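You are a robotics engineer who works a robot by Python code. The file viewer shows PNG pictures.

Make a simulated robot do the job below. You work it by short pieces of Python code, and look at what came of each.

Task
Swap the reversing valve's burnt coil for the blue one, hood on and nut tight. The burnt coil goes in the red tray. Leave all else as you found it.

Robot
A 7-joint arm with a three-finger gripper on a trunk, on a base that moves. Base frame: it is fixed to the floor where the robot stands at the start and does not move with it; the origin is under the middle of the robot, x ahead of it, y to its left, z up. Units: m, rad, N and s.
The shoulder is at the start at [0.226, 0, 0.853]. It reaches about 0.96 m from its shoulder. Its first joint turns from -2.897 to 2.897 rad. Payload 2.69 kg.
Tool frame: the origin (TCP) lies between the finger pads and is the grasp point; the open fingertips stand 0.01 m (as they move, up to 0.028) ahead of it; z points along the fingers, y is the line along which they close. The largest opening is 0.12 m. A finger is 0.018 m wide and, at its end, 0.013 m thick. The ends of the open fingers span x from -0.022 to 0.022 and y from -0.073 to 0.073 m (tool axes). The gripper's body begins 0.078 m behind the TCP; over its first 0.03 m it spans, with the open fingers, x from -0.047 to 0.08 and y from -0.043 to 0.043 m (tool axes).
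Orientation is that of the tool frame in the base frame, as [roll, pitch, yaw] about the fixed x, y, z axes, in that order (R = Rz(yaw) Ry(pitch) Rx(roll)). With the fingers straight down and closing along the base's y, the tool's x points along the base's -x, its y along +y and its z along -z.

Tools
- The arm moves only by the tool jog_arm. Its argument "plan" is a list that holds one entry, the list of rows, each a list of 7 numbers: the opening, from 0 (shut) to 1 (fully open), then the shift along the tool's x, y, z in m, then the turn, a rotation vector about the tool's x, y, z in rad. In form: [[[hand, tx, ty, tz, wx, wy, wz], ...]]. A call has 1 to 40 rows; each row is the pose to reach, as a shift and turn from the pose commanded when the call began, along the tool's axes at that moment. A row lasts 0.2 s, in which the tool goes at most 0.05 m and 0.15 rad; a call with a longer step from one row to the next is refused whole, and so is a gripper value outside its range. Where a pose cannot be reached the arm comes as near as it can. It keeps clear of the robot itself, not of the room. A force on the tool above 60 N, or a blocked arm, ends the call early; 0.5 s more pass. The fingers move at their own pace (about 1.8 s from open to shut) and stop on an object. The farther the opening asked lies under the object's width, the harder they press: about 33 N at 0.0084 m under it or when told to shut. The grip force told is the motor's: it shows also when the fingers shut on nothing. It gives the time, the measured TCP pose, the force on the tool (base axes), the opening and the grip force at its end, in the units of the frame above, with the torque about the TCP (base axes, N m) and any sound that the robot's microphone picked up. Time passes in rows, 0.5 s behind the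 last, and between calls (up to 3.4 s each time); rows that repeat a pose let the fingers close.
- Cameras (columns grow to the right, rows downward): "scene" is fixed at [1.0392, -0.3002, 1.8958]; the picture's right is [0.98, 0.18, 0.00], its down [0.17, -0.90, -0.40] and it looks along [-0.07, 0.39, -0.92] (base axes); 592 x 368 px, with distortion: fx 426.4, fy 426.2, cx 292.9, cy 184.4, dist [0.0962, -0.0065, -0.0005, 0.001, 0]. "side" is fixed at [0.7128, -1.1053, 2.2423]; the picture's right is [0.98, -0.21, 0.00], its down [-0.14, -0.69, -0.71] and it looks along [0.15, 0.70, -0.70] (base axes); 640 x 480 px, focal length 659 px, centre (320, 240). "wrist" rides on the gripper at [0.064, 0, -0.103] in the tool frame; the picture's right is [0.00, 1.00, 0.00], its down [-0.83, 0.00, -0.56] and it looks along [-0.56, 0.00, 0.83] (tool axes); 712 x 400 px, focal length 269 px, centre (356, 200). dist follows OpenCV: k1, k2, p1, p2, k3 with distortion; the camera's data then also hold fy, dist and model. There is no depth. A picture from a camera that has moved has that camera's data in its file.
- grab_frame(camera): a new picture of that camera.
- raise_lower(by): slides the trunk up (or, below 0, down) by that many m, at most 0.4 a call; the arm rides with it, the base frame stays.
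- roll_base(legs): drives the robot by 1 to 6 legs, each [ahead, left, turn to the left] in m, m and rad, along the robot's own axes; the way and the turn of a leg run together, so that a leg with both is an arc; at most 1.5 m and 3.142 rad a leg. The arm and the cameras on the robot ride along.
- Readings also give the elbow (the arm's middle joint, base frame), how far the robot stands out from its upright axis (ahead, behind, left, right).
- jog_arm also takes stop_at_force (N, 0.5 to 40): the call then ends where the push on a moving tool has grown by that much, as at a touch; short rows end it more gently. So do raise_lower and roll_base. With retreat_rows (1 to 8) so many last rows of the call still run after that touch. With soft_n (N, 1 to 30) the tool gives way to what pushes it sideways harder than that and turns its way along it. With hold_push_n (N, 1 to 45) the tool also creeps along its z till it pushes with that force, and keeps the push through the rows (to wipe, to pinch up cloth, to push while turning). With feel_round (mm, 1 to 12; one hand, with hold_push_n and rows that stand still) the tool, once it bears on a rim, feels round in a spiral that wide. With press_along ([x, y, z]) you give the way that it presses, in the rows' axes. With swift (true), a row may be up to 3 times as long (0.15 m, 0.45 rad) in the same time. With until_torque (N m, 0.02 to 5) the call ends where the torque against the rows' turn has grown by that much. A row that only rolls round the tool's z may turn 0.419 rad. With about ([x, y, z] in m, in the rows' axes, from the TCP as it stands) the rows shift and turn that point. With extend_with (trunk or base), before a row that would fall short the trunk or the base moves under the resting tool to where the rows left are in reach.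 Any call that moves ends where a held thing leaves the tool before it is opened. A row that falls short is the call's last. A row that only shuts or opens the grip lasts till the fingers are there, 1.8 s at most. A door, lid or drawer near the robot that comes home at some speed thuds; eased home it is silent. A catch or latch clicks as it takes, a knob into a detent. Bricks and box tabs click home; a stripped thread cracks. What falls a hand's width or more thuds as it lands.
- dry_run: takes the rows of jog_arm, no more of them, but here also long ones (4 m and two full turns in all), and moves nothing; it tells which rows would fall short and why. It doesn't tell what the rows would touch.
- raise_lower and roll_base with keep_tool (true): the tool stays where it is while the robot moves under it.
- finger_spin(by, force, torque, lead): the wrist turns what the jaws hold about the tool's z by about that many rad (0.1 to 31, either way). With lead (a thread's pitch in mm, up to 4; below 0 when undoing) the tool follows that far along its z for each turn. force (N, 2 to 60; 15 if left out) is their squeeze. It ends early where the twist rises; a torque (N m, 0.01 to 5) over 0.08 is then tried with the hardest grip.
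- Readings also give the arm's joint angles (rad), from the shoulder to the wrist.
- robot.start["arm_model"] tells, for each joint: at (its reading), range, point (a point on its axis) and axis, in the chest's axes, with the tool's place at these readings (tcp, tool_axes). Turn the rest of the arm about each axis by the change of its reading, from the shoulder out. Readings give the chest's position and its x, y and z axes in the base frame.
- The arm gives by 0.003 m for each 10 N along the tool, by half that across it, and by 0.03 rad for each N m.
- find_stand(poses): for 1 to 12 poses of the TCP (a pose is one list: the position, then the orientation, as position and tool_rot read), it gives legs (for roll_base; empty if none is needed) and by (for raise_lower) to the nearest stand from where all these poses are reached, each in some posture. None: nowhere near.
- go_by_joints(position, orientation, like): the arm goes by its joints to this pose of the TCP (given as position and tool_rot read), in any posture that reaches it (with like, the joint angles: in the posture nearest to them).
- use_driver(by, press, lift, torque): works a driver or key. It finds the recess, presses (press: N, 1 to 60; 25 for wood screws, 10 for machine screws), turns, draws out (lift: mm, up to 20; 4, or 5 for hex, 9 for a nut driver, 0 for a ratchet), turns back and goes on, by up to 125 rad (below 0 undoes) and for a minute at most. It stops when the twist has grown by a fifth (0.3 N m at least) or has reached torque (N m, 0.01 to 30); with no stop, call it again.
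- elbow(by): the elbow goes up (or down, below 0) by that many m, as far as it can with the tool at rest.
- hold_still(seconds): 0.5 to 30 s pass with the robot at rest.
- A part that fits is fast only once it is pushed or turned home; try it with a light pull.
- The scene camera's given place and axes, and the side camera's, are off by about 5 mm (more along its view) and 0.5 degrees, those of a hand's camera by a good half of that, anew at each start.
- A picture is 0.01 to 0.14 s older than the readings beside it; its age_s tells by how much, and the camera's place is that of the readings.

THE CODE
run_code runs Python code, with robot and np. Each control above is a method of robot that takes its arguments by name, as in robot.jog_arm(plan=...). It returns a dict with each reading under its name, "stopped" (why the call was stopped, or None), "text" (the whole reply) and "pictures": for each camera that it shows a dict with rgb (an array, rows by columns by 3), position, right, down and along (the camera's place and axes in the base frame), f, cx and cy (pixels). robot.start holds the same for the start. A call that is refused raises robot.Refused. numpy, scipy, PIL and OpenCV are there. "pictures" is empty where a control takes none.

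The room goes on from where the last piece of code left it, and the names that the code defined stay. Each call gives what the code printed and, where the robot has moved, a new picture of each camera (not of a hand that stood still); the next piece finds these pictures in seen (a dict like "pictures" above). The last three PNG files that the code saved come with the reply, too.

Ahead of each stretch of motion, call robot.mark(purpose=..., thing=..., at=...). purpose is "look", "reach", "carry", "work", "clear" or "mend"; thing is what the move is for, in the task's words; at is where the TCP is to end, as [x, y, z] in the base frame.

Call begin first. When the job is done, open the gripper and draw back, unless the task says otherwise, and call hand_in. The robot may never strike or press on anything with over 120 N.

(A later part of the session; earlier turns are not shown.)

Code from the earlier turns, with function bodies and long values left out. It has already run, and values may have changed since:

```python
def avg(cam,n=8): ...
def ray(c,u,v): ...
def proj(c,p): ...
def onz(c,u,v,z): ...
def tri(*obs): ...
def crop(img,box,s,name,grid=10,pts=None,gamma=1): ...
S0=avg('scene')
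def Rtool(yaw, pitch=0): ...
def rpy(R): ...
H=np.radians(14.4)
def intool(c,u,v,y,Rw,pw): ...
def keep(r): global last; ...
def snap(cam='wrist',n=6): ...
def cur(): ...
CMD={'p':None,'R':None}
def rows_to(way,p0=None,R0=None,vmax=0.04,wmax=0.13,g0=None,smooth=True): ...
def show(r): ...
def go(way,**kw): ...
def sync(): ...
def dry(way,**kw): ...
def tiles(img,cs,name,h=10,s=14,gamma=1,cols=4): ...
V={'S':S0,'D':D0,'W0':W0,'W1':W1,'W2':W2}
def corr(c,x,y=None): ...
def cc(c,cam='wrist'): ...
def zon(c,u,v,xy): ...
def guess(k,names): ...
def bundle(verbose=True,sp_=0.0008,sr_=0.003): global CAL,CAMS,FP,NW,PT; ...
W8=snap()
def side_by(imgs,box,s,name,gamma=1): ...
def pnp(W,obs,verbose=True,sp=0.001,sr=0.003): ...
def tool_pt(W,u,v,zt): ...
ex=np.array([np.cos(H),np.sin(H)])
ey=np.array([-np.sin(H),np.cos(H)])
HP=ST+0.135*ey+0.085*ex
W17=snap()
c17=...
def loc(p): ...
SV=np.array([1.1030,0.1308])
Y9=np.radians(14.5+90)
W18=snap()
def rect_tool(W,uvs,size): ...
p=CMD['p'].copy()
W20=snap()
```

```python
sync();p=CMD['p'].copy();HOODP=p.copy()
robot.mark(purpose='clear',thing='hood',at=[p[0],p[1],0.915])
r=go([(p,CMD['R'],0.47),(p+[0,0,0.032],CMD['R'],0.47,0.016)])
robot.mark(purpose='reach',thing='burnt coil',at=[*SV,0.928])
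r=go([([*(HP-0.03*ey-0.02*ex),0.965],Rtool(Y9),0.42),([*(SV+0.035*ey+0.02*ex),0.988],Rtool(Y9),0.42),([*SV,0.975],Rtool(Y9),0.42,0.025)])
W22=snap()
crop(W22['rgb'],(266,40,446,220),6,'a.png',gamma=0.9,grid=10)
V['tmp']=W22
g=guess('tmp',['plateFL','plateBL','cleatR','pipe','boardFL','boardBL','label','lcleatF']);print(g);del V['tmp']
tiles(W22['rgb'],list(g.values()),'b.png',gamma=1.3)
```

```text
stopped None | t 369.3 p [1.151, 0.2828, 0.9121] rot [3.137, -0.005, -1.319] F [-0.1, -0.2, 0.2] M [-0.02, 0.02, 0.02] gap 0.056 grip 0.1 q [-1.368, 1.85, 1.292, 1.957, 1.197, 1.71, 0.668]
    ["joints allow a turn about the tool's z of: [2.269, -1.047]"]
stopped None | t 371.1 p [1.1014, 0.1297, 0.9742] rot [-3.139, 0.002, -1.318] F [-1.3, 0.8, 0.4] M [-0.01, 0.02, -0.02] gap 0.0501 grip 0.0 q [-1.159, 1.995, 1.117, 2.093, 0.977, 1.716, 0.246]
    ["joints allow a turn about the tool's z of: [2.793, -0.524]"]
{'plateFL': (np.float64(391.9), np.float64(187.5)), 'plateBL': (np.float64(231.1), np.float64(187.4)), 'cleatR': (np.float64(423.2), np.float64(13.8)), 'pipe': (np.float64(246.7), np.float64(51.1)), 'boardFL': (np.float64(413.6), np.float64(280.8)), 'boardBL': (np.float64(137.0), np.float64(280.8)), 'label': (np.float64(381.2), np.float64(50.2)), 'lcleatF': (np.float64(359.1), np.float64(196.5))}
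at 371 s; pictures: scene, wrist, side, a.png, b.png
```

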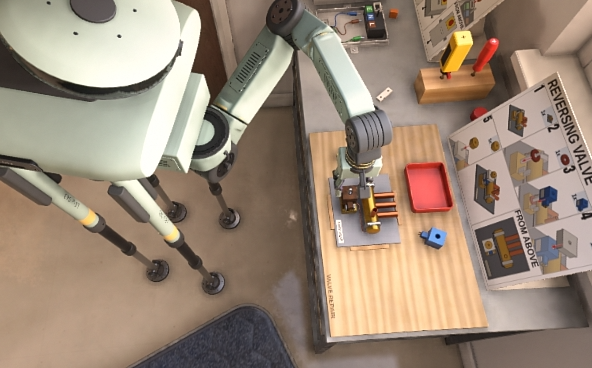

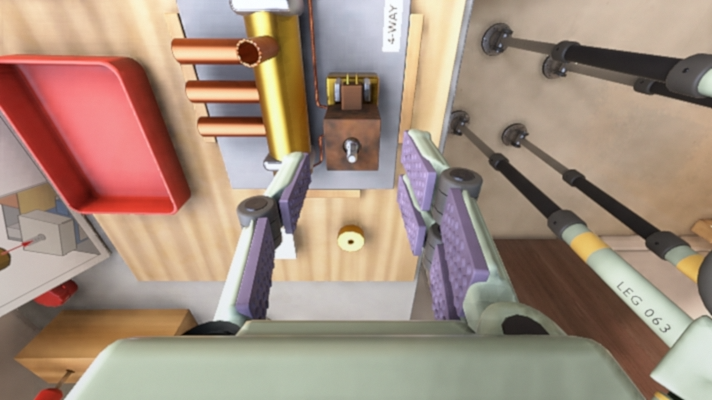

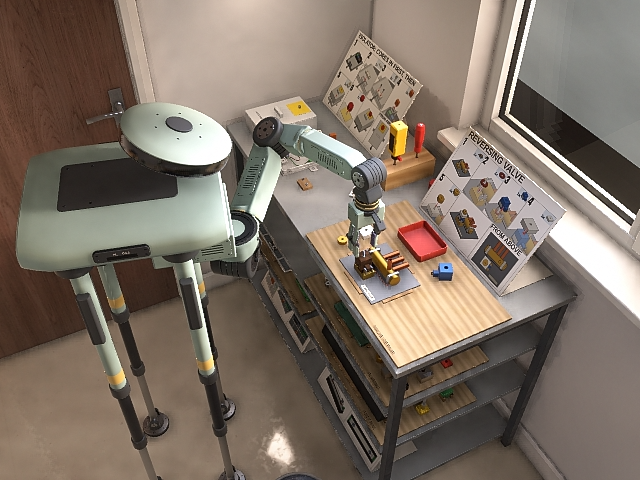

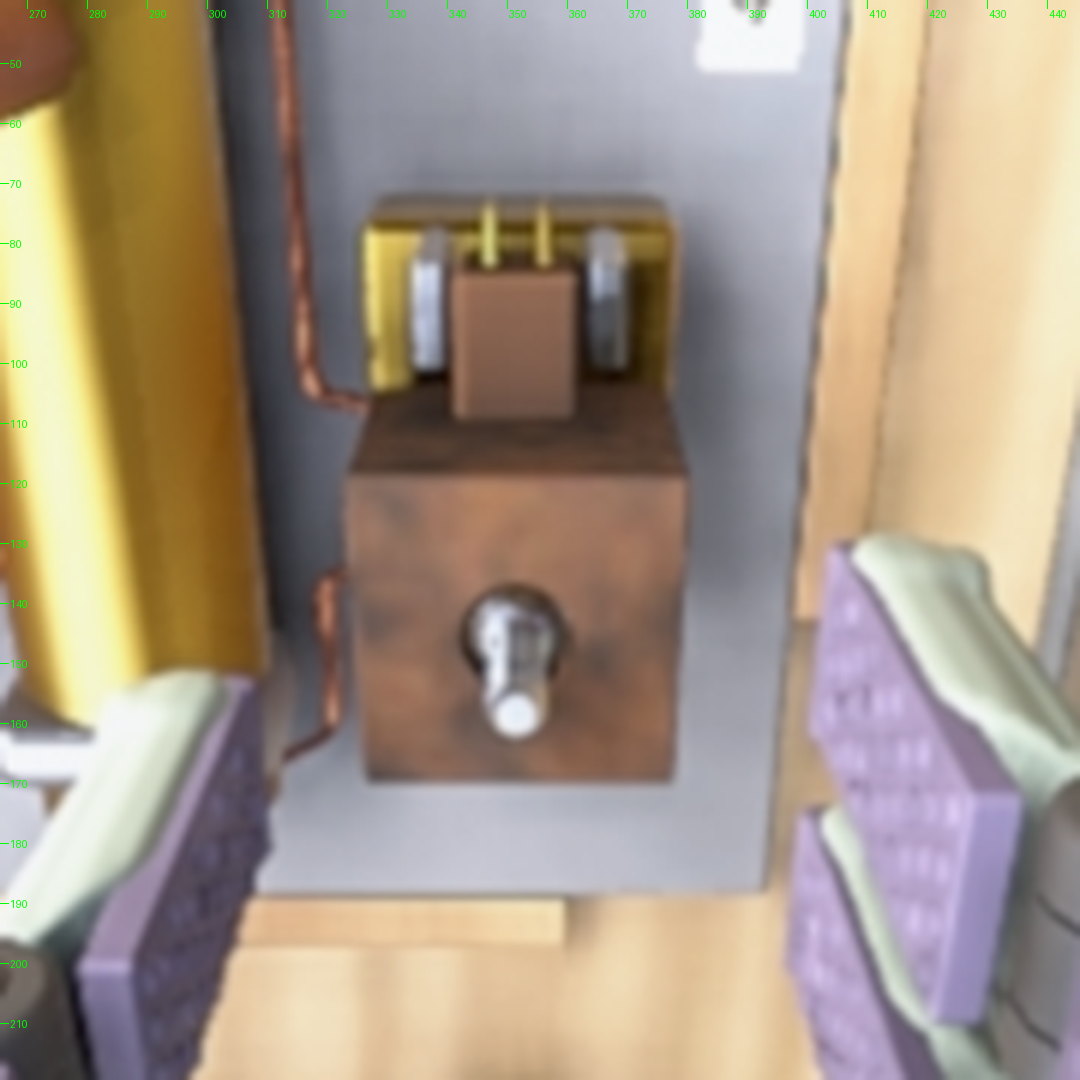

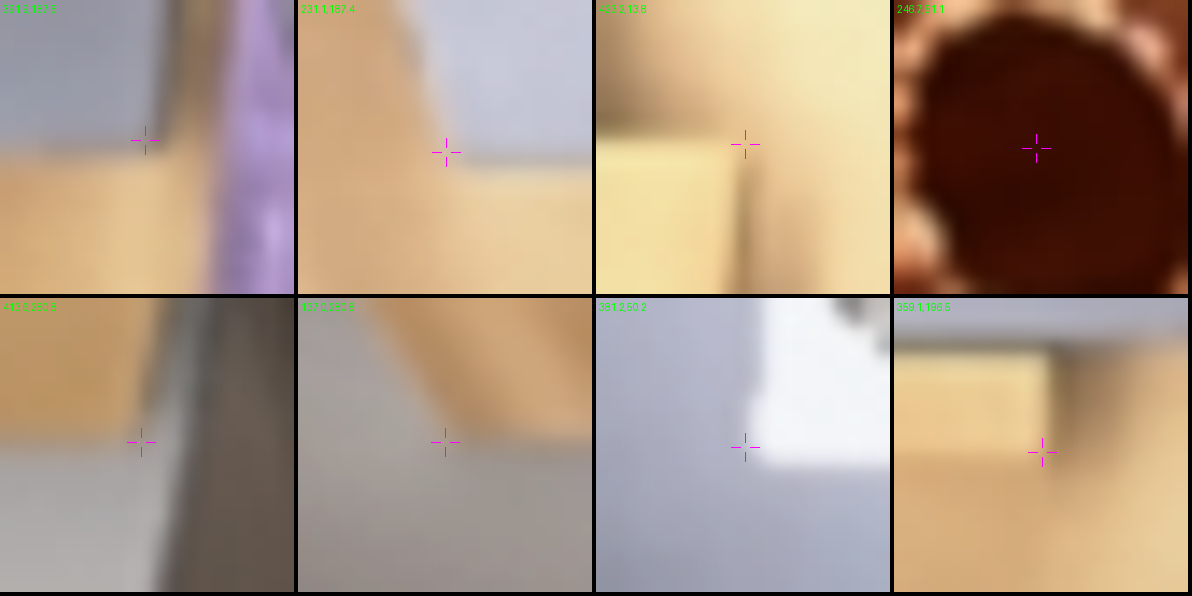

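```python
c22=pnp(W22,{'plateFL':(393,188.5),'plateBL':(232.2,188.5),'cleatR':(423,13.4),'pipe':(247.3,52),'boardFL':(413.6,280.7),'boardBL':(137.5,280.8),'label':(381.6,51.6),'lcleatF':(359.7,196.8)})
uv=[(380.2,118.7),(377.7,169.8),(326,169.7),(323,118.4)]
for z in (0.916,0.918,0.92):
    hc=np.array([onz(c22,*u,z) for u in uv]);print(z,hc.mean(0),np.linalg.norm(hc-np.roll(hc,1,0),axis=1))
e=hc[0]-hc[3]+hc[1]-hc[2];print('yaw',np.degrees(np.arctan2(-e[1],-e[0])))
print('tip',onz(c22,351.4,158.6,0.936))
PT['stemtip']=onz(c22,351.4,158.6,0.936)
CMD.update(p=c22['p'],R=c22['R'])
r=go([([*SV,0.955],Rtool(Y9),0.42,0.02),([*SV,0.930],Rtool(Y9),0.42,0.0125)])
W23=snap()
crop(W23['rgb'],(256,60,456,260),5,'a.png',gamma=1.0,grid=10)
```

```text
pose corr [ 0.0004 -0.0003 -0.0001  0.0001 -0.0004 -0.0013] tcp [1.1018 0.1294 0.9741] res {'plateFL': array([-0.7, -0.7]), 'plateBL': array([-0.6, -0.7]), 'cleatR': array([0.5, 0.9]), 'pipe': array([0. , 0.2]), 'boardFL': array([0.4, 0.3]), 'boardBL': array([0.3, 0.4]), 'label': array([-0. , -0.8]), 'lcleatF': array([-0.2,  0.1])}
0.916 [1.1029 0.1309 0.916 ] [0.0354 0.0354 0.0358 0.0355]
0.918 [1.1031 0.1301 0.918 ] [0.035  0.035  0.0354 0.0351]
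0.92 [1.1032 0.1293 0.92  ] [0.0346 0.0346 0.0349 0.0347]
yaw 14.385690177625849
tip [1.1029 0.1309 0.936 ]
stopped None | t 372.0 p [1.1032, 0.1303, 0.93] rot [-3.139, 0.002, -1.318] F [0.6, 0.7, 0.2] M [-0.02, -0.01, 0.01] gap 0.0501 grip 0.0 q [-1.159, 1.946, 1.199, 2.162, 1.056, 1.648, 0.229]
    ["joints allow a turn about the tool's z of: [2.793, -0.698]"]
at 372 s; pictures: scene, wrist, side, a.png
```

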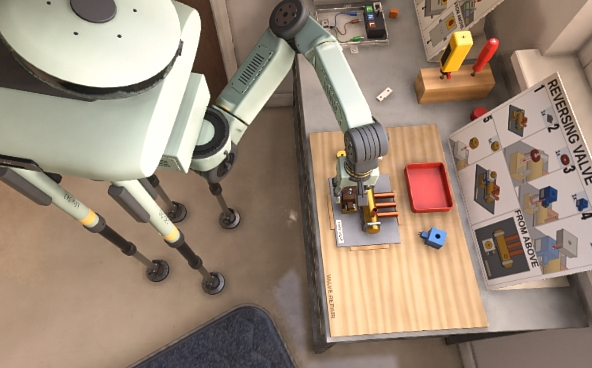

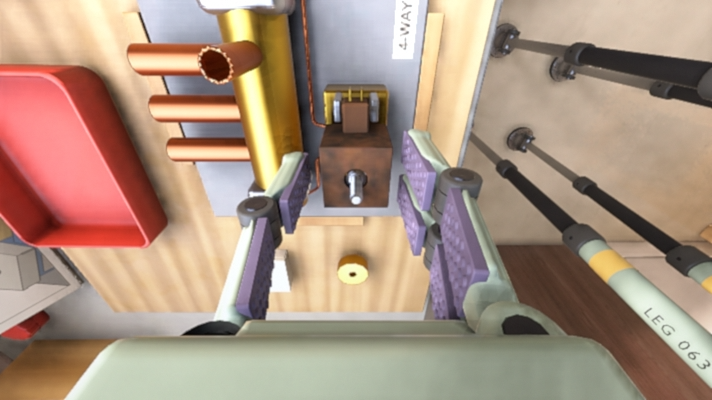

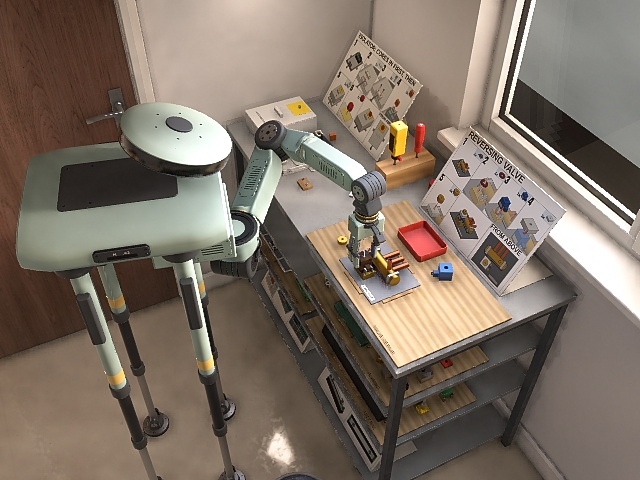

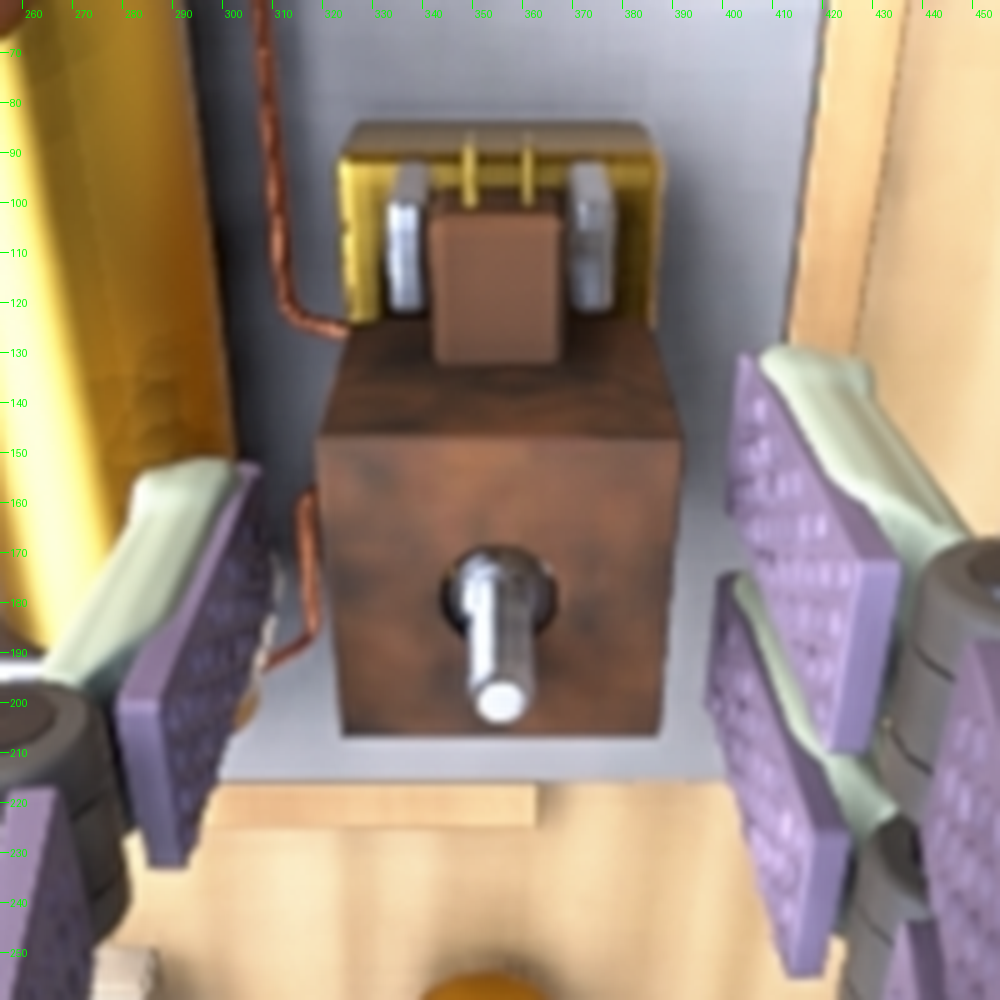

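```python
print(rect_tool(W23,[(318.7,146.8),(392,146.8),(387.5,206.7),(323.8,206.7)],0.0355))
robot.mark(purpose='work',thing='burnt coil',at=[*SV,0.996])
r=go([(CMD['p'],CMD['R'],0.245)])
W24=snap();P_SEAT=CMD['p'].copy()
p=CMD['p'].copy()
r=go([(p+[0,0,0.066],CMD['R'],0.245)],vmax=0.005,stop_at_force=8)
W25=snap();S4=avg('scene',4);D4=avg('side',4)
crop(W25['rgb'],(256,30,456,230),5,'a.png',gamma=1.0,grid=10)
crop(D4['rgb'],(335,215,405,285),14,'b.png')
```

```text
(array([-0.0021,  0.0016,  0.0152]), np.float64(-0.049694939343294255), array([0.0354, 0.0356, 0.0355, 0.0356]))
stopped None | t 373.0 p [1.103, 0.1303, 0.9299] rot [-3.139, 0.002, -1.318] F [0.3, 0.2, -0.5] M [-0.03, 0.01, 0.01] gap 0.0361 grip 22.9 q [-1.159, 1.946, 1.199, 2.162, 1.056, 1.648, 0.229]
    ['mean force: [-0.03, 0.12, 0.07]', "joints allow a turn about the tool's z of: [2.793, -0.698]"]
stopped None | t 376.3 p [1.103, 0.1326, 0.996] rot [-3.139, 0.002, -1.318] F [0.8, -0.5, -0.3] M [0.02, 0.01, 0.01] gap 0.0361 grip 22.9 q [-1.155, 2.011, 1.084, 2.044, 0.951, 1.754, 0.265]
    ["joints allow a turn about the tool's z of: [2.793, -0.349]"]
at 376 s; pictures: scene, wrist, side, a.png, b.png
```

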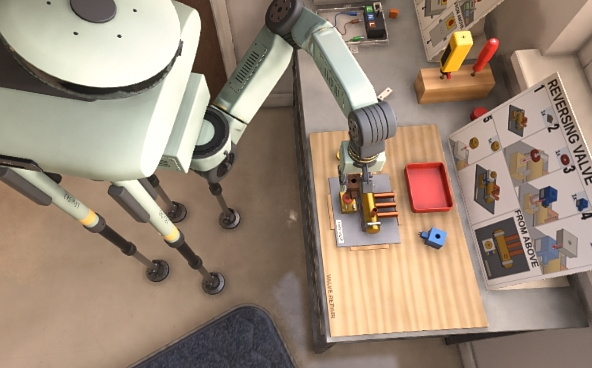

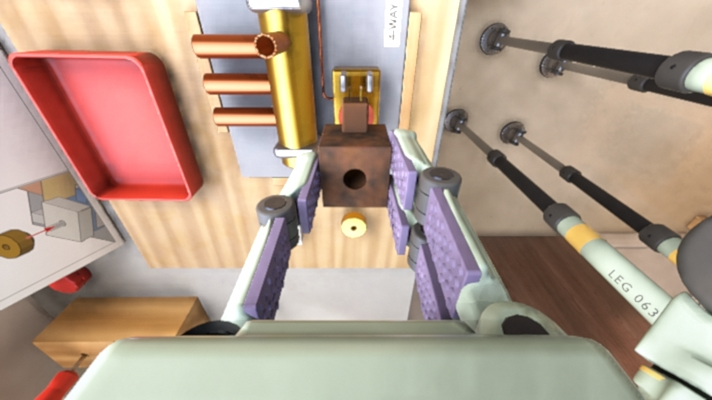

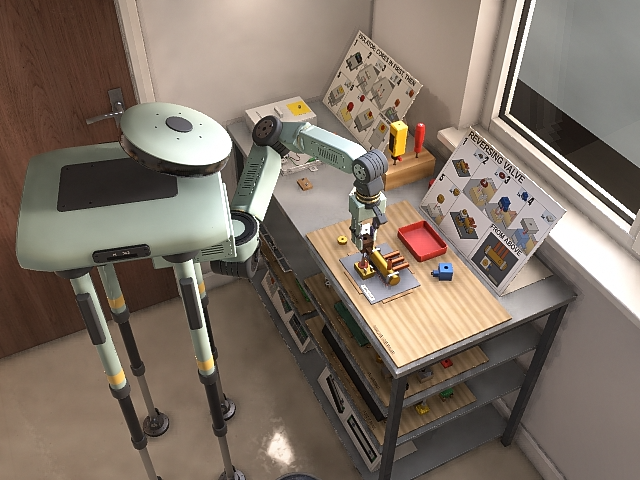

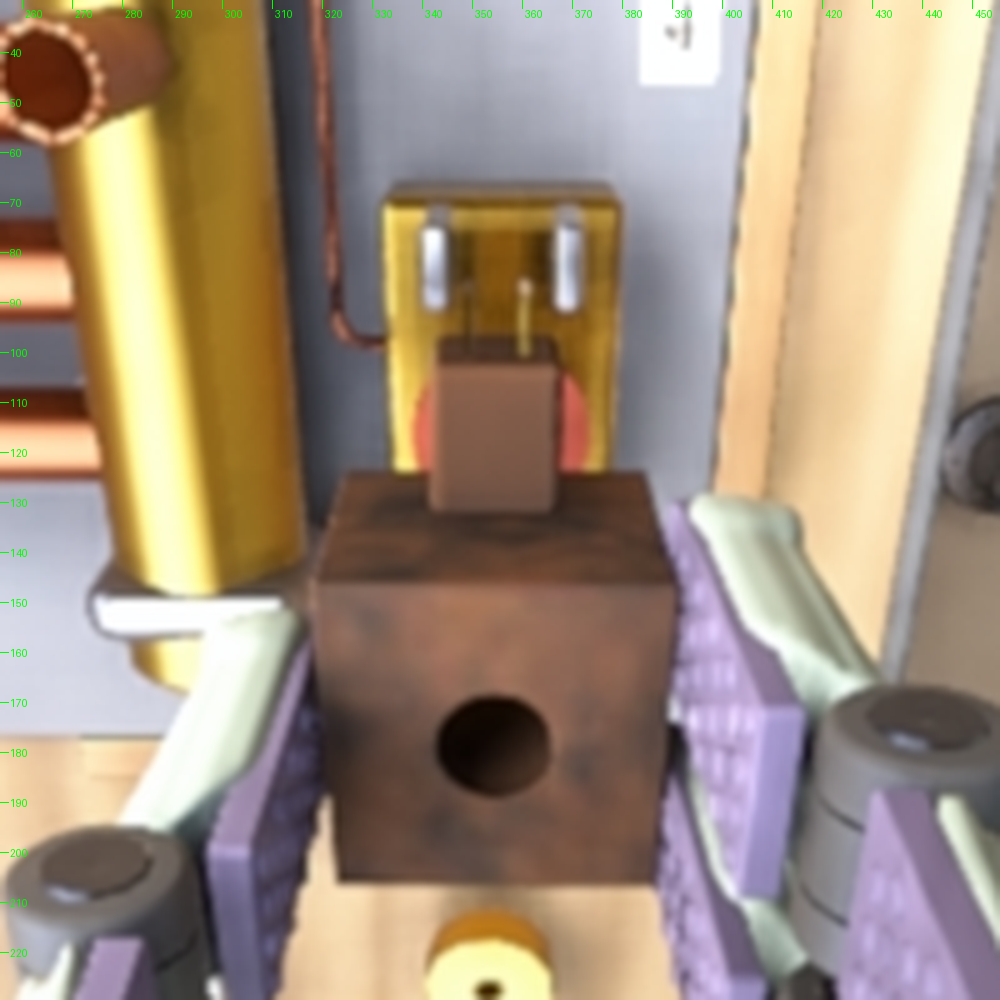

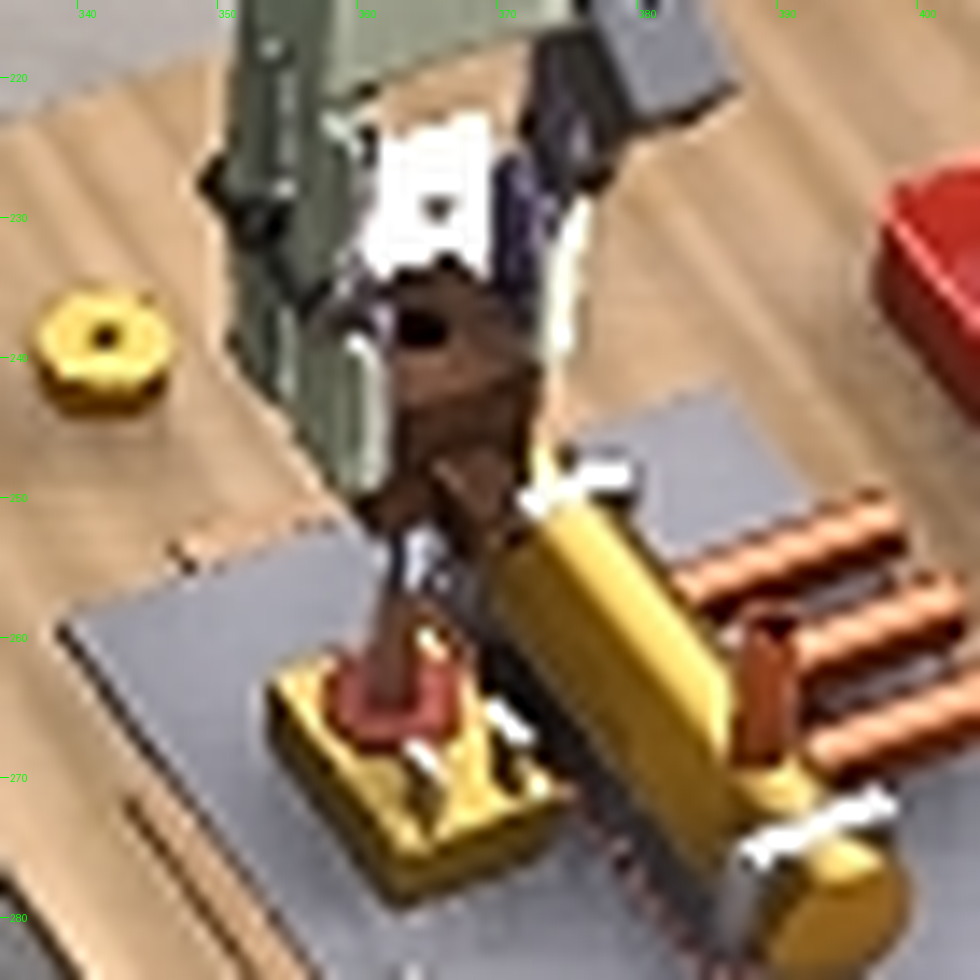

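```python
allW={k:v for k,v in globals().items() if isinstance(v,dict) and k[0]=='W' and k[1:].isdigit()}
T=[];A=[]
for k,w in allW.items():
    t=w['R'].T@(w['position']-w['p']);a=w['R'].T@np.stack([w['right'],w['down'],w['along']],1)
    T.append(t);A.append(a);print(k,t,a[:,0],a[:,2])
print(np.median(T,0),np.median(A,0))
```

```text
W0 [ 0.0662  0.     -0.1037] [ 0.0053  1.     -0.0004] [-0.5564  0.0033  0.8308]
W1 [ 0.0648  0.0005 -0.1038] [0.0057 1.     0.0001] [-0.5569  0.003   0.8306]
W2 [ 0.0656 -0.0006 -0.1044] [ 0.0044  1.     -0.    ] [-0.5552  0.0025  0.8317]
W3 [ 0.0647  0.0007 -0.1027] [ 0.005   1.     -0.0014] [-0.5546  0.0039  0.832 ]
W4 [ 0.0628  0.0015 -0.1043] [0.0045 0.9999 0.0002] [-0.5558  0.0024  0.8314]
W5 [ 0.0653  0.0007 -0.1028] [ 0.0025  0.9999 -0.0013] [-0.5574  0.0024  0.8303]
W6 [ 0.0635  0.0004 -0.1034] [ 0.0038  1.     -0.0012] [-0.5569  0.0031  0.8305]
W7 [ 0.0636  0.0012 -0.1044] [0.0055 1.     0.0002] [-0.5551  0.0028  0.8318]
W8 [ 0.0628  0.0013 -0.1042] [ 0.0037  1.     -0.0005] [-0.5535  0.0025  0.8328]
W9 [ 0.0652  0.0012 -0.1017] [0.0048 1.     0.0009] [-0.5573  0.002   0.8303]
W10 [ 0.0641  0.0002 -0.1035] [0.0047 1.     0.0023] [-0.5554  0.0008  0.8316]
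W11 [ 0.0635  0.0013 -0.105 ] [0.0047 1.     0.0014] [-0.5547  0.0016  0.832 ]
W12 [ 0.0637  0.0014 -0.105 ] [0.0049 1.     0.0016] [-0.5553  0.0014  0.8316]
W13 [ 0.0637  0.0016 -0.1049] [ 0.0055  1.0001 -0.0004] [-0.5554  0.0035  0.8316]
W14 [ 0.064   0.0006 -0.1033] [ 0.0057  1.     -0.001 ] [-0.5562  0.0039  0.831 ]
W15 [ 0.0627  0.0026 -0.1019] [ 0.0038  1.     -0.0017] [-0.5545  0.0035  0.8321]
W16 [ 0.0633 -0.0003 -0.1033] [ 0.0072  1.     -0.0007] [-0.5545  0.0046  0.8321]
W17 [ 0.0643  0.0016 -0.1042] [0.0055 0.9999 0.0033] [-0.5564  0.0004  0.8309]
W18 [ 0.0647  0.0004 -0.1026] [0.0036 1.     0.0025] [-0.5546 -0.0002  0.8322]
W19 [ 0.0646  0.0005 -0.1025] [0.0035 1.     0.0024] [-0.5545 -0.0002  0.8322]
W20 [ 0.0615  0.0014 -0.1032] [ 0.0033  1.     -0.0011] [-0.5552  0.0027  0.8318]
W21 [ 0.0624  0.0005 -0.1023] [0.005  1.     0.0004] [-0.5538  0.0023  0.8327]
W22 [ 0.0638  0.0005 -0.1042] [ 0.0038  0.9999 -0.0012] [-0.5562  0.0031  0.831 ]
W23 [ 0.0631  0.0007 -0.1038] [ 0.0045  1.     -0.0035] [-0.5533  0.0054  0.833 ]
W24 [ 0.0631  0.0007 -0.1039] [ 0.0042  0.9999 -0.0037] [-0.5532  0.0054  0.833 ]
W25 [ 0.0639 -0.0001 -0.1027] [ 0.0037  1.     -0.0026] [-0.5543  0.0043  0.8323]
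[ 0.0638  0.0007 -0.1036] [[ 0.0046 -0.8318 -0.5552]
 [ 1.      0.0042  0.0028]
 [-0.0004 -0.5552  0.8318]]
at 376 s; pictures: none, as the robot has not moved
```

```python
MT=np.mean(T,0);U,_,Vt=np.linalg.svd(np.mean(A,0));MA=U@Vt
def fixW(w):
    a=np.stack([w['right'],w['down'],w['along']],1);U,_,Vt=np.linalg.svd(a);a=U@Vt
    w['R']=a@MA.T;w['p']=w['position']-w['R']@MT;return w
for w in allW.values():fixW(w)
_snap=snap
def snap(cam='wrist',n=6): return fixW(_snap(cam,n))
keepPT=dict(PT)
bundle()
for k in ('label','boardBL','lcleatF','stemtip'):PT[k]=keepPT[k]
print(rect_tool(W23,[(318.7,146.8),(392,146.8),(387.5,206.7),(323.8,206.7)],0.0355))
print(rect_tool(W25,[(317.7,146.2),(391,146.2),(386.7,206.3),(323,206.1)],0.0355))
print(rect_tool(W18,[(309,134.8),(401.5,135.3),(393.3,211),(315.8,210.3)],0.044))
crop(W25['rgb'],(0,30,220,220),5,'a.png',gamma=1.0,grid=10)
crop(W8['rgb'],(0,70,130,170),9,'b.png',gamma=1.0,grid=10)
```

```text
cost 45.143998870821534 340
{'scene': array([ 0.0002, -0.0017,  0.0028,  0.002 , -0.0004, -0.0001]), 'side': array([ 0.0008, -0.0007, -0.0002,  0.0022,  0.0025, -0.0022]), 'wrist': array([-0.0009, -0.0019, -0.0063,  0.0015,  0.0028,  0.001 ])} sd [0.0003 0.0006 0.0011 0.0022 0.0021 0.0013]
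fp [ 0.0089  0.0086  0.013   0.0463  0.0003  0.0016 -0.    ] tipz {'W0': np.float64(0.010301985281321221), 'W2': np.float64(0.028470204316070644)}
W0 [ 0. -0. -0.  0.  0. -0.]
W1 [ 0.0003  0.0001  0.0007  0.0001 -0.0004  0.0012]
W2 [ 0.0008  0.001  -0.0007  0.0006  0.0011  0.001 ]
W3 [ 0.0006  0.      0.0007 -0.0002 -0.001   0.0008]
W6 [-0.0003 -0.0012 -0.0003  0.0003 -0.0004 -0.002 ]
W5 [-0.0002  0.0005  0.0003 -0.0006  0.0011  0.001 ]
W4 [-0.0015 -0.0006 -0.0006  0.0006  0.0006 -0.0025]
nut [1.103  0.1294 0.9366] [0.0009 0.0005 0.002 ]
plateFL [1.0475 0.1862 0.8556] [0.0005 0.0006 0.0016]
plateFR [1.0953 0.0041 0.8556] [0.0006 0.0007 0.0015]
plateBR [1.2482 0.0438 0.8556] [0.001  0.0007 0.0016]
plateBL [1.2008 0.2262 0.8556] [0.0009 0.0009 0.0016]
bluehole [1.327  0.0657 0.8857] [0.0011 0.0008 0.0015]
pipe [1.1669 0.0893 0.928 ] [0.0008 0.0005 0.0015]
hoodFR [1.0875 0.1025 0.9196] [0.0005 0.0005 0.0014]
hoodFL [1.0766 0.1448 0.9196] [0.0005 0.0005 0.0015]
hoodBR [1.1301 0.1134 0.9198] [0.0006 0.0005 0.0014]
hoodBL [1.1189 0.1563 0.9197] [0.0006 0.0006 0.0014]
blue1 [1.3137 0.0871 0.8857] [0.0011 0.0007 0.0015]
blue2 [1.3489 0.0794 0.8858] [0.0012 0.0008 0.0015]
blue3 [1.3393 0.0447 0.8858] [0.0012 0.0008 0.0015]
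blue4 [1.3046 0.0525 0.8858] [0.0011 0.0007 0.0015]
boardFL [0.9722 0.3163 0.8501] [0.0007 0.0011 0.0015]
boardFR [ 1.1089 -0.2044  0.85  ] [0.001  0.0011 0.0016]
boardBR [ 1.4554 -0.1141  0.8501] [0.0015 0.0012 0.0016]
cleatR [1.0724 0.0472 0.8554] [0.0006 0.0006 0.0017]
cleatL [1.0489 0.1378 0.8555] [0.0005 0.0006 0.0018]
(array([0.0005, 0.0003, 0.0151]), np.float64(-0.2057083015142696), array([0.0355, 0.0355, 0.0355, 0.0355]))
(array([ 0.0007, -0.0001,  0.0152]), np.float64(-0.09644137457199804), array([0.0354, 0.0355, 0.0356, 0.0355]))
(array([0.0019, 0.    , 0.0154]), np.float64(0.27135483765957574), array([0.0441, 0.0438, 0.0444, 0.0438]))
at 376 s; pictures: a.png, b.png
```

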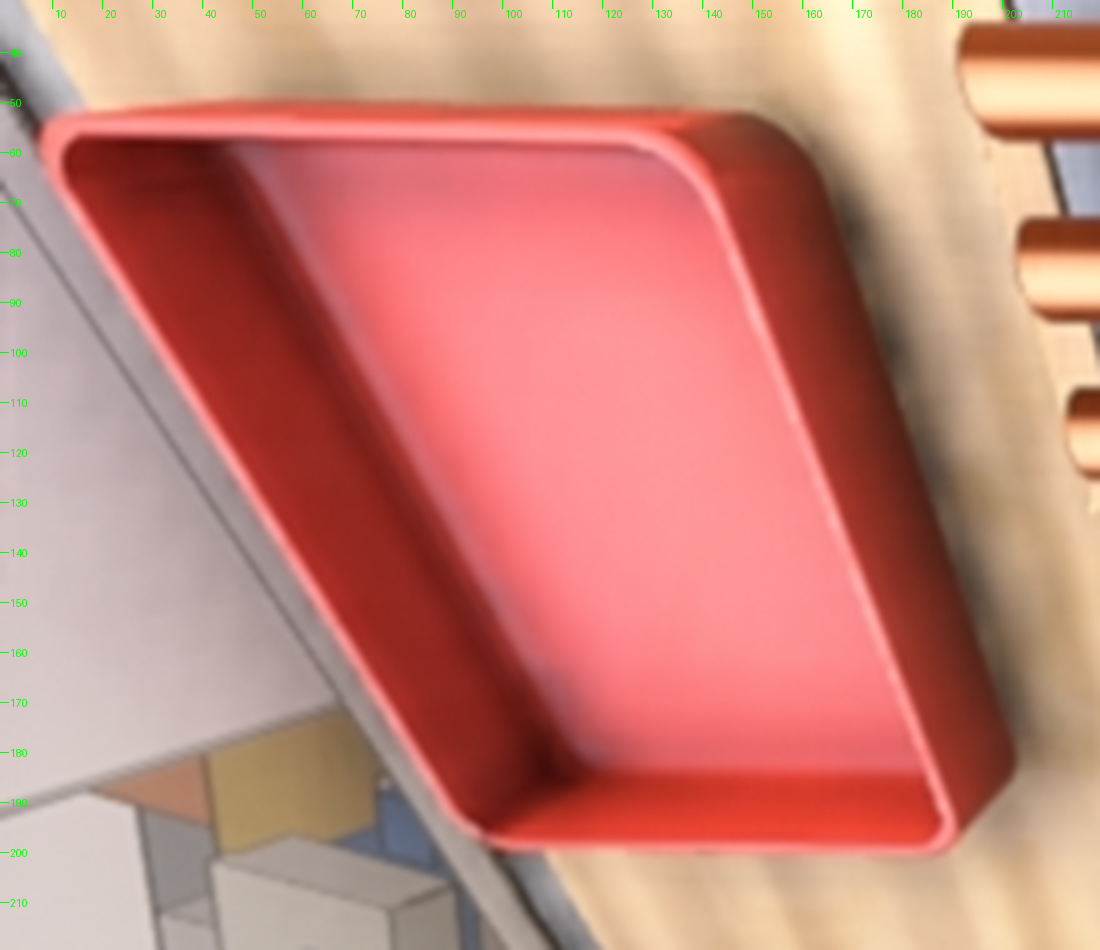

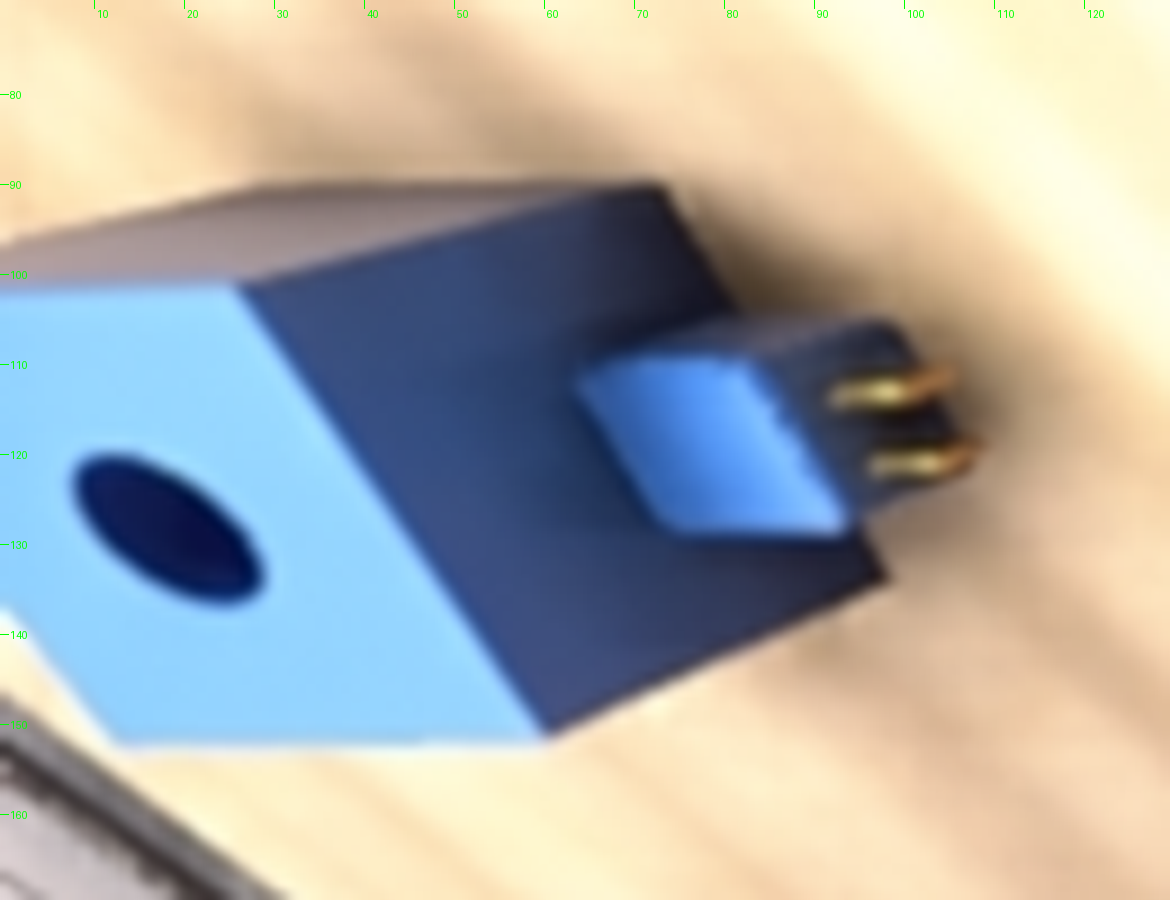

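```python
c17=pnp(W17,{'plateFL':(396.3,187),'plateBL':(237.3,187.2),'pipe':(258.7,53),'cleatR':(427.8,15.2),'boardFL':(416,278.7)})
PT['label']=onz(c17,386.6,51.4,0.8556);PT['boardBL']=onz(c17,142.3,280,0.85);PT['lcleatF']=onz(c17,363.5,195.5,0.8555)
print(onz(c17,358.6,157,0.9352))
c22=pnp(W22,{'plateFL':(393,188.5),'plateBL':(232.2,188.5),'cleatR':(423,13.4),'pipe':(247.3,52),'boardFL':(413.6,280.7),'boardBL':(137.5,280.8),'label':(381.6,51.6),'lcleatF':(359.7,196.8)})
print(onz(c22,351.4,158.6,0.9352))
SV=onz(c22,351.4,158.6,0.9352)[:2]
def loc(p): 
    d=np.array(p)[:2]-SV; return np.array([d@ex,d@ey,p[2]])
c=cc(W25);s=cc(S0,'scene')
print(tri((c,189.5,198),(s,406,164)),tri((c,9,55),(s,451.5,206)))
tr=np.array([onz(c,*u,0.876) for u in [(4,53.5),(139,56.5),(192.5,199.7),(94,199)]]);print([loc(t) for t in tr],tr.mean(0))
c8=cc(W8);b=onz(c8,26.5,101.3,0.8857);b1=onz(c8,60.3,152,0.8857);print(b,b1,zon(c8,73,90,b[:2]))
m=b+(b1-b)*0.3;print('plug top',zon(c8,63.5,111.5,m[:2]))
TC=tr.mean(0)[:2]+0.008*ex
sync()
way=[([*(SV+0.03*ex),1.002],Rtool(Y9-0.2),0.245,0.02),([*(TC-0.04*ex),0.99],Rtool(H+0.25),0.245),([*TC,0.955],Rtool(H),0.245,0.03),([*TC,0.914],Rtool(H),0.245,0.02)]
dry(way);print(TC,len(rows_to(way)))
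```

```text
pose corr [-0.0006 -0.0002  0.0001 -0.001   0.002  -0.0015] tcp [1.105  0.13   0.9784] res {'plateFL': array([-0.2, -0.5]), 'plateBL': array([-0.3, -0.3]), 'pipe': array([-0.2,  0. ]), 'cleatR': array([0.4, 0.5]), 'boardFL': array([0.6, 0.1])}
[1.1026 0.1295 0.9352]
pose corr [-0.0013 -0.0004 -0.0002 -0.0004  0.0004 -0.001 ] tcp [1.1003 0.1295 0.9748] res {'plateFL': array([-0.5, -0.6]), 'plateBL': array([-0.7, -0.6]), 'cleatR': array([0.7, 1. ]), 'pipe': array([0.1, 0.2]), 'boardFL': array([0.5, 0.2]), 'boardBL': array([0.3, 0.4]), 'label': array([-0. , -0.8]), 'lcleatF': array([-0.2,  0.1])}
[1.1025 0.1295 0.9352]
(array([1.2406, 0.2478, 0.8826]), [0.0014, 0.0014]) (array([1.359 , 0.1507, 0.8816]), [0.0011, 0.0011])
[array([ 0.2623, -0.0446,  0.876 ]), array([ 0.1633, -0.0432,  0.876 ]), array([0.1659, 0.0852, 0.876 ]), array([0.2647, 0.0847, 0.876 ])] [1.3047 0.2026 0.876 ]
[1.3052 0.0533 0.8857] [1.314  0.0878 0.8857] [1.3052 0.0536 0.8515]
plug top [1.3078 0.0648 0.8674]
every row is in reach
[1.3125 0.2046] 16
at 376 s; pictures: scene, wrist, side
```

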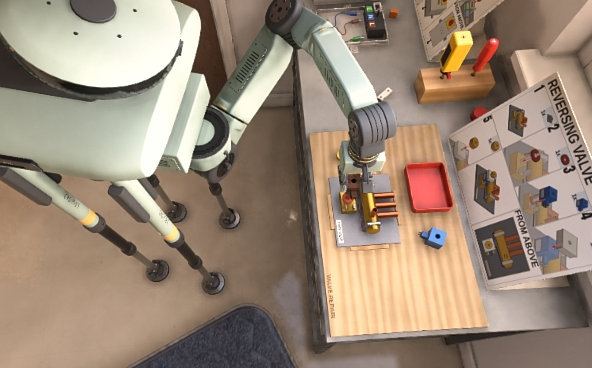

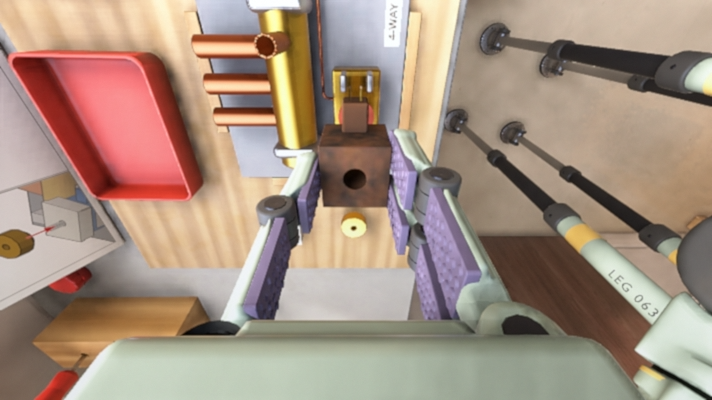

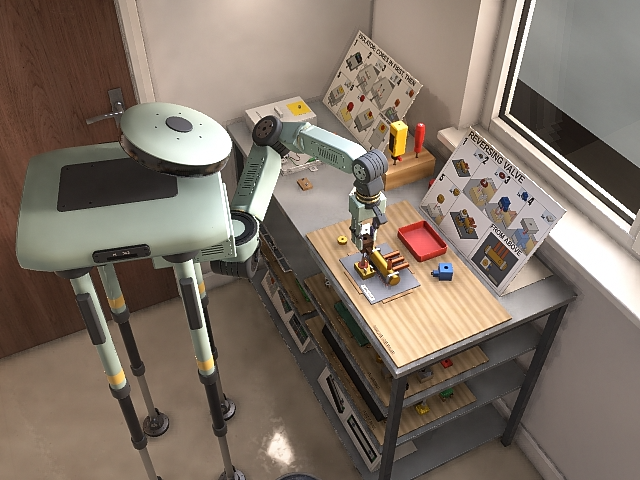

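```python
TC=TC-0.005*ex
way=[([*(SV+0.03*ex),1.002],Rtool(Y9-0.2),0.245,0.02),([*(TC-0.04*ex),0.99],Rtool(H+0.25),0.245),([*TC,0.955],Rtool(H),0.245,0.03),([*TC,0.914],Rtool(H),0.245,0.02)]
robot.mark(purpose='carry',thing='burnt coil',at=[*TC,0.903])
r=go(way)
r=go([([*TC,0.894],Rtool(H),0.245)],vmax=0.002,stop_at_force=3)
W26=snap()
```

```text
stopped None | t 379.9 p [1.3083, 0.2027, 0.9124] rot [-3.14, -0.007, -2.884] F [-0.7, 1.0, -1.3] M [-0.02, -0.01, 0.01] gap 0.0361 grip 22.6 q [-0.848, 1.813, 1.4, 1.436, 1.344, 1.768, 2.257]
    ["joints allow a turn about the tool's z of: [0.698, -5.411]"]
stopped stopped in row 7: the force on the tool changed by as much as was asked; the commanded pose now lies on the row's line, as far along as the tool got | t 381.8 p [1.3068, 0.2012, 0.9057] rot [-3.14, -0.005, -2.884] F [-0.3, -0.3, 0.0] M [0.05, -0.03, 0.01] gap 0.0361 grip 23.0 q [-0.852, 1.805, 1.408, 1.449, 1.351, 1.756, 2.251]
    ["joints allow a turn about the tool's z of: [0.698, -5.411]", "stopped in row 7: the force on the tool changed by as much as was asked; the commanded pose now lies on the row's line, as far along as the tool got"]
at 382 s; pictures: scene, wrist, side
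```

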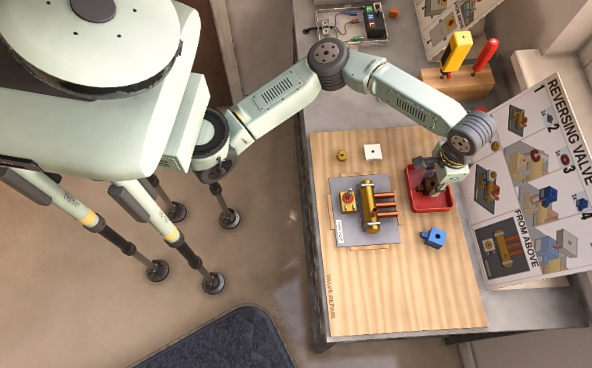

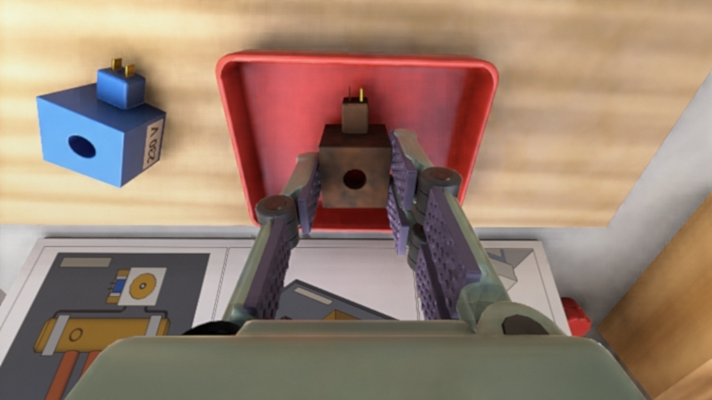

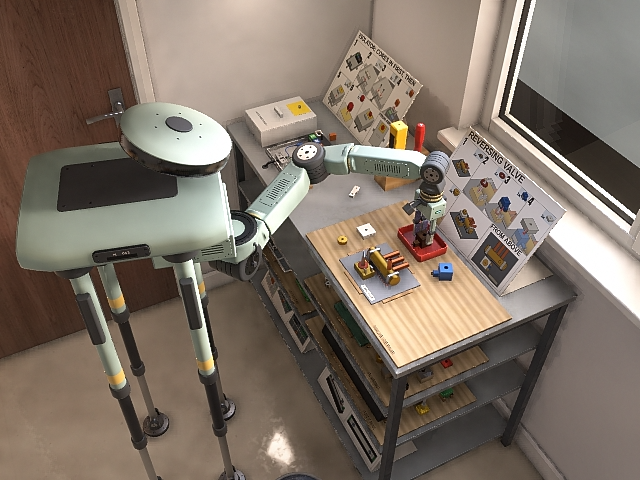

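```python
sync();p=CMD['p'].copy()
robot.mark(purpose='clear',thing='burnt coil',at=[p[0],p[1],0.94])
r=go([(p,CMD['R'],0.42),(p+[0,0,0.034],CMD['R'],0.42,0.017)])
BC=np.array([1.3268,0.0660]);YB=np.radians(-14.4)
robot.mark(purpose='reach',thing='blue coil',at=[*BC,0.901])
r=go([([1.314,0.165,0.955],Rtool(H-0.12),0.44),([1.324,0.09,0.955],Rtool(YB+0.08),0.44),([*BC,0.94],Rtool(YB),0.44,0.02)])
W27=snap()
crop(W27['rgb'],(276,50,436,210),7,'a.png',gamma=1.0,grid=10)
```

```text
stopped None | t 383.3 p [1.3079, 0.2018, 0.9374] rot [-3.14, -0.005, -2.884] F [-0.1, 0.4, 0.0] M [0.01, -0.01, 0.02] gap 0.0507 grip 0.0 q [-0.84, 1.848, 1.375, 1.407, 1.318, 1.803, 2.265]
    ["joints allow a turn about the tool's z of: [0.698, -5.411]"]
stopped None | t 385.0 p [1.3283, 0.0676, 0.9375] rot [3.139, 0.0, 2.888] F [0.0, 0.3, -0.4] M [0.02, 0.01, -0.01] gap 0.0529 grip 0.1 q [-0.545, 1.845, 1.393, 1.3, 1.351, 1.812, 2.592]
    ["joints allow a turn about the tool's z of: [0.349, -5.585]"]
at 385 s; pictures: scene, wrist, side, a.png
```

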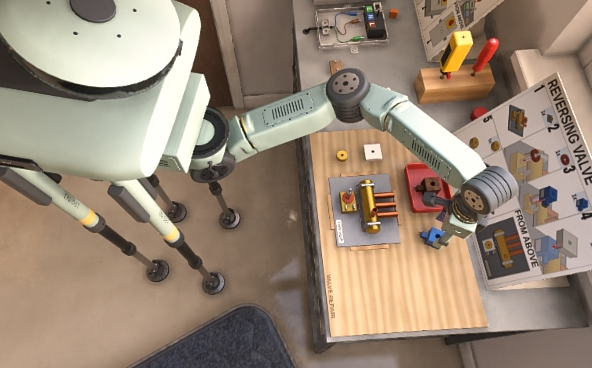

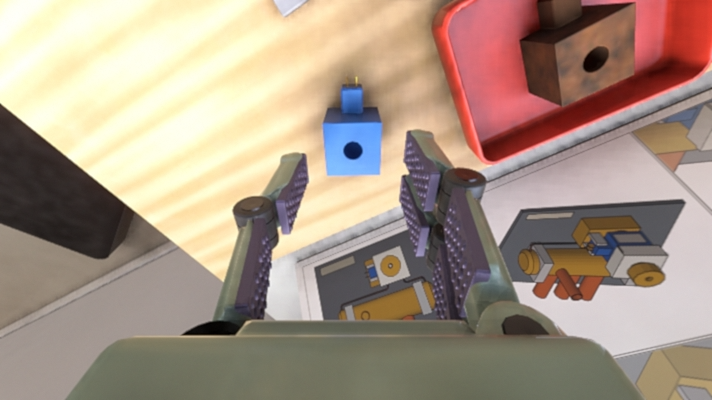

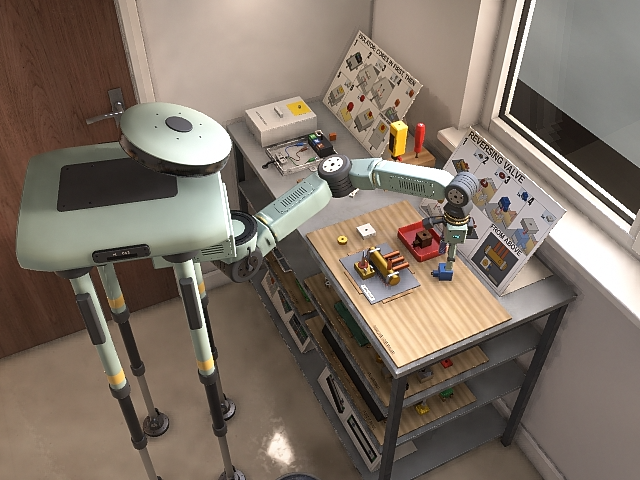

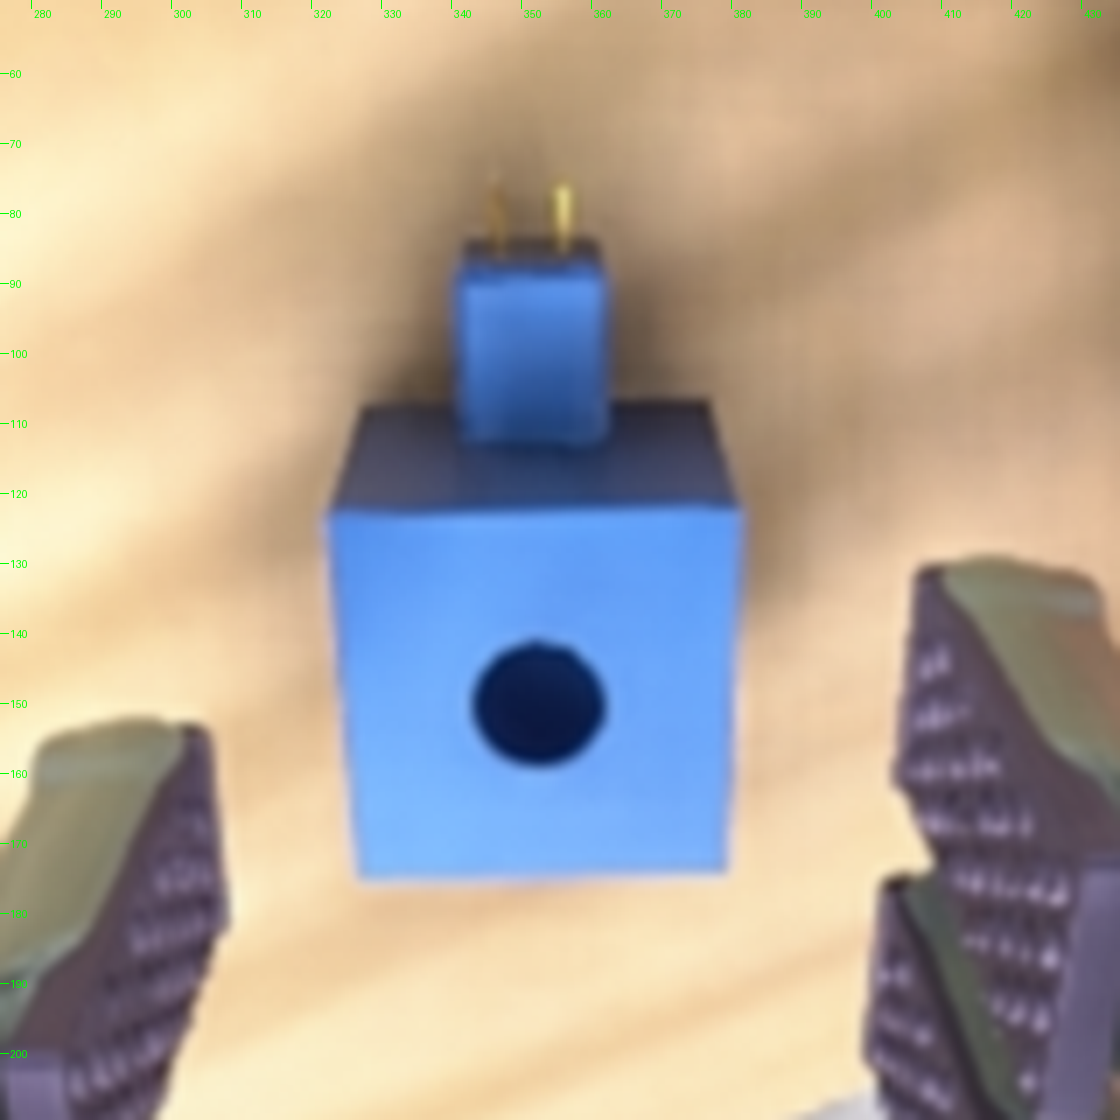

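```python
q,a,s=rect_tool(W27,[(322.3,122.7),(381.7,122),(379.3,174.3),(326.7,175.2)],0.0355);print(q,a,s)
CMD.update(p=W27['p'],R=W27['R'])
ctr=W27['p']+W27['R']@q;print(ctr)
yaw_now=np.arctan2(-W27['R'][1,0],-W27['R'][0,0]);YB=yaw_now-np.radians(a+0.15);print(np.degrees(yaw_now),np.degrees(YB))
tgt=ctr+[0,0,0.0152]
r=go([(tgt,Rtool(YB),0.44,0.013)])
W28=snap()
crop(W28['rgb'],(276,70,436,230),7,'a.png',gamma=1.0,grid=10)
```

```text
[ 0.0007 -0.0015  0.0522] -1.1224800041824334 [0.0356 0.0356 0.0354 0.0354]
[1.3247 0.0653 0.8857]
-14.561477736025573 -13.58899773184314
stopped None | t 386.0 p [1.3269, 0.0662, 0.9027] rot [-3.137, 0.003, 2.897] F [-0.4, -0.9, 0.3] M [-0.03, 0.05, -0.01] gap 0.0529 grip 0.1 q [-0.571, 1.794, 1.419, 1.365, 1.379, 1.756, 2.56]
    ["joints allow a turn about the tool's z of: [0.349, -5.585]"]
at 386 s; pictures: scene, wrist, side, a.png
```

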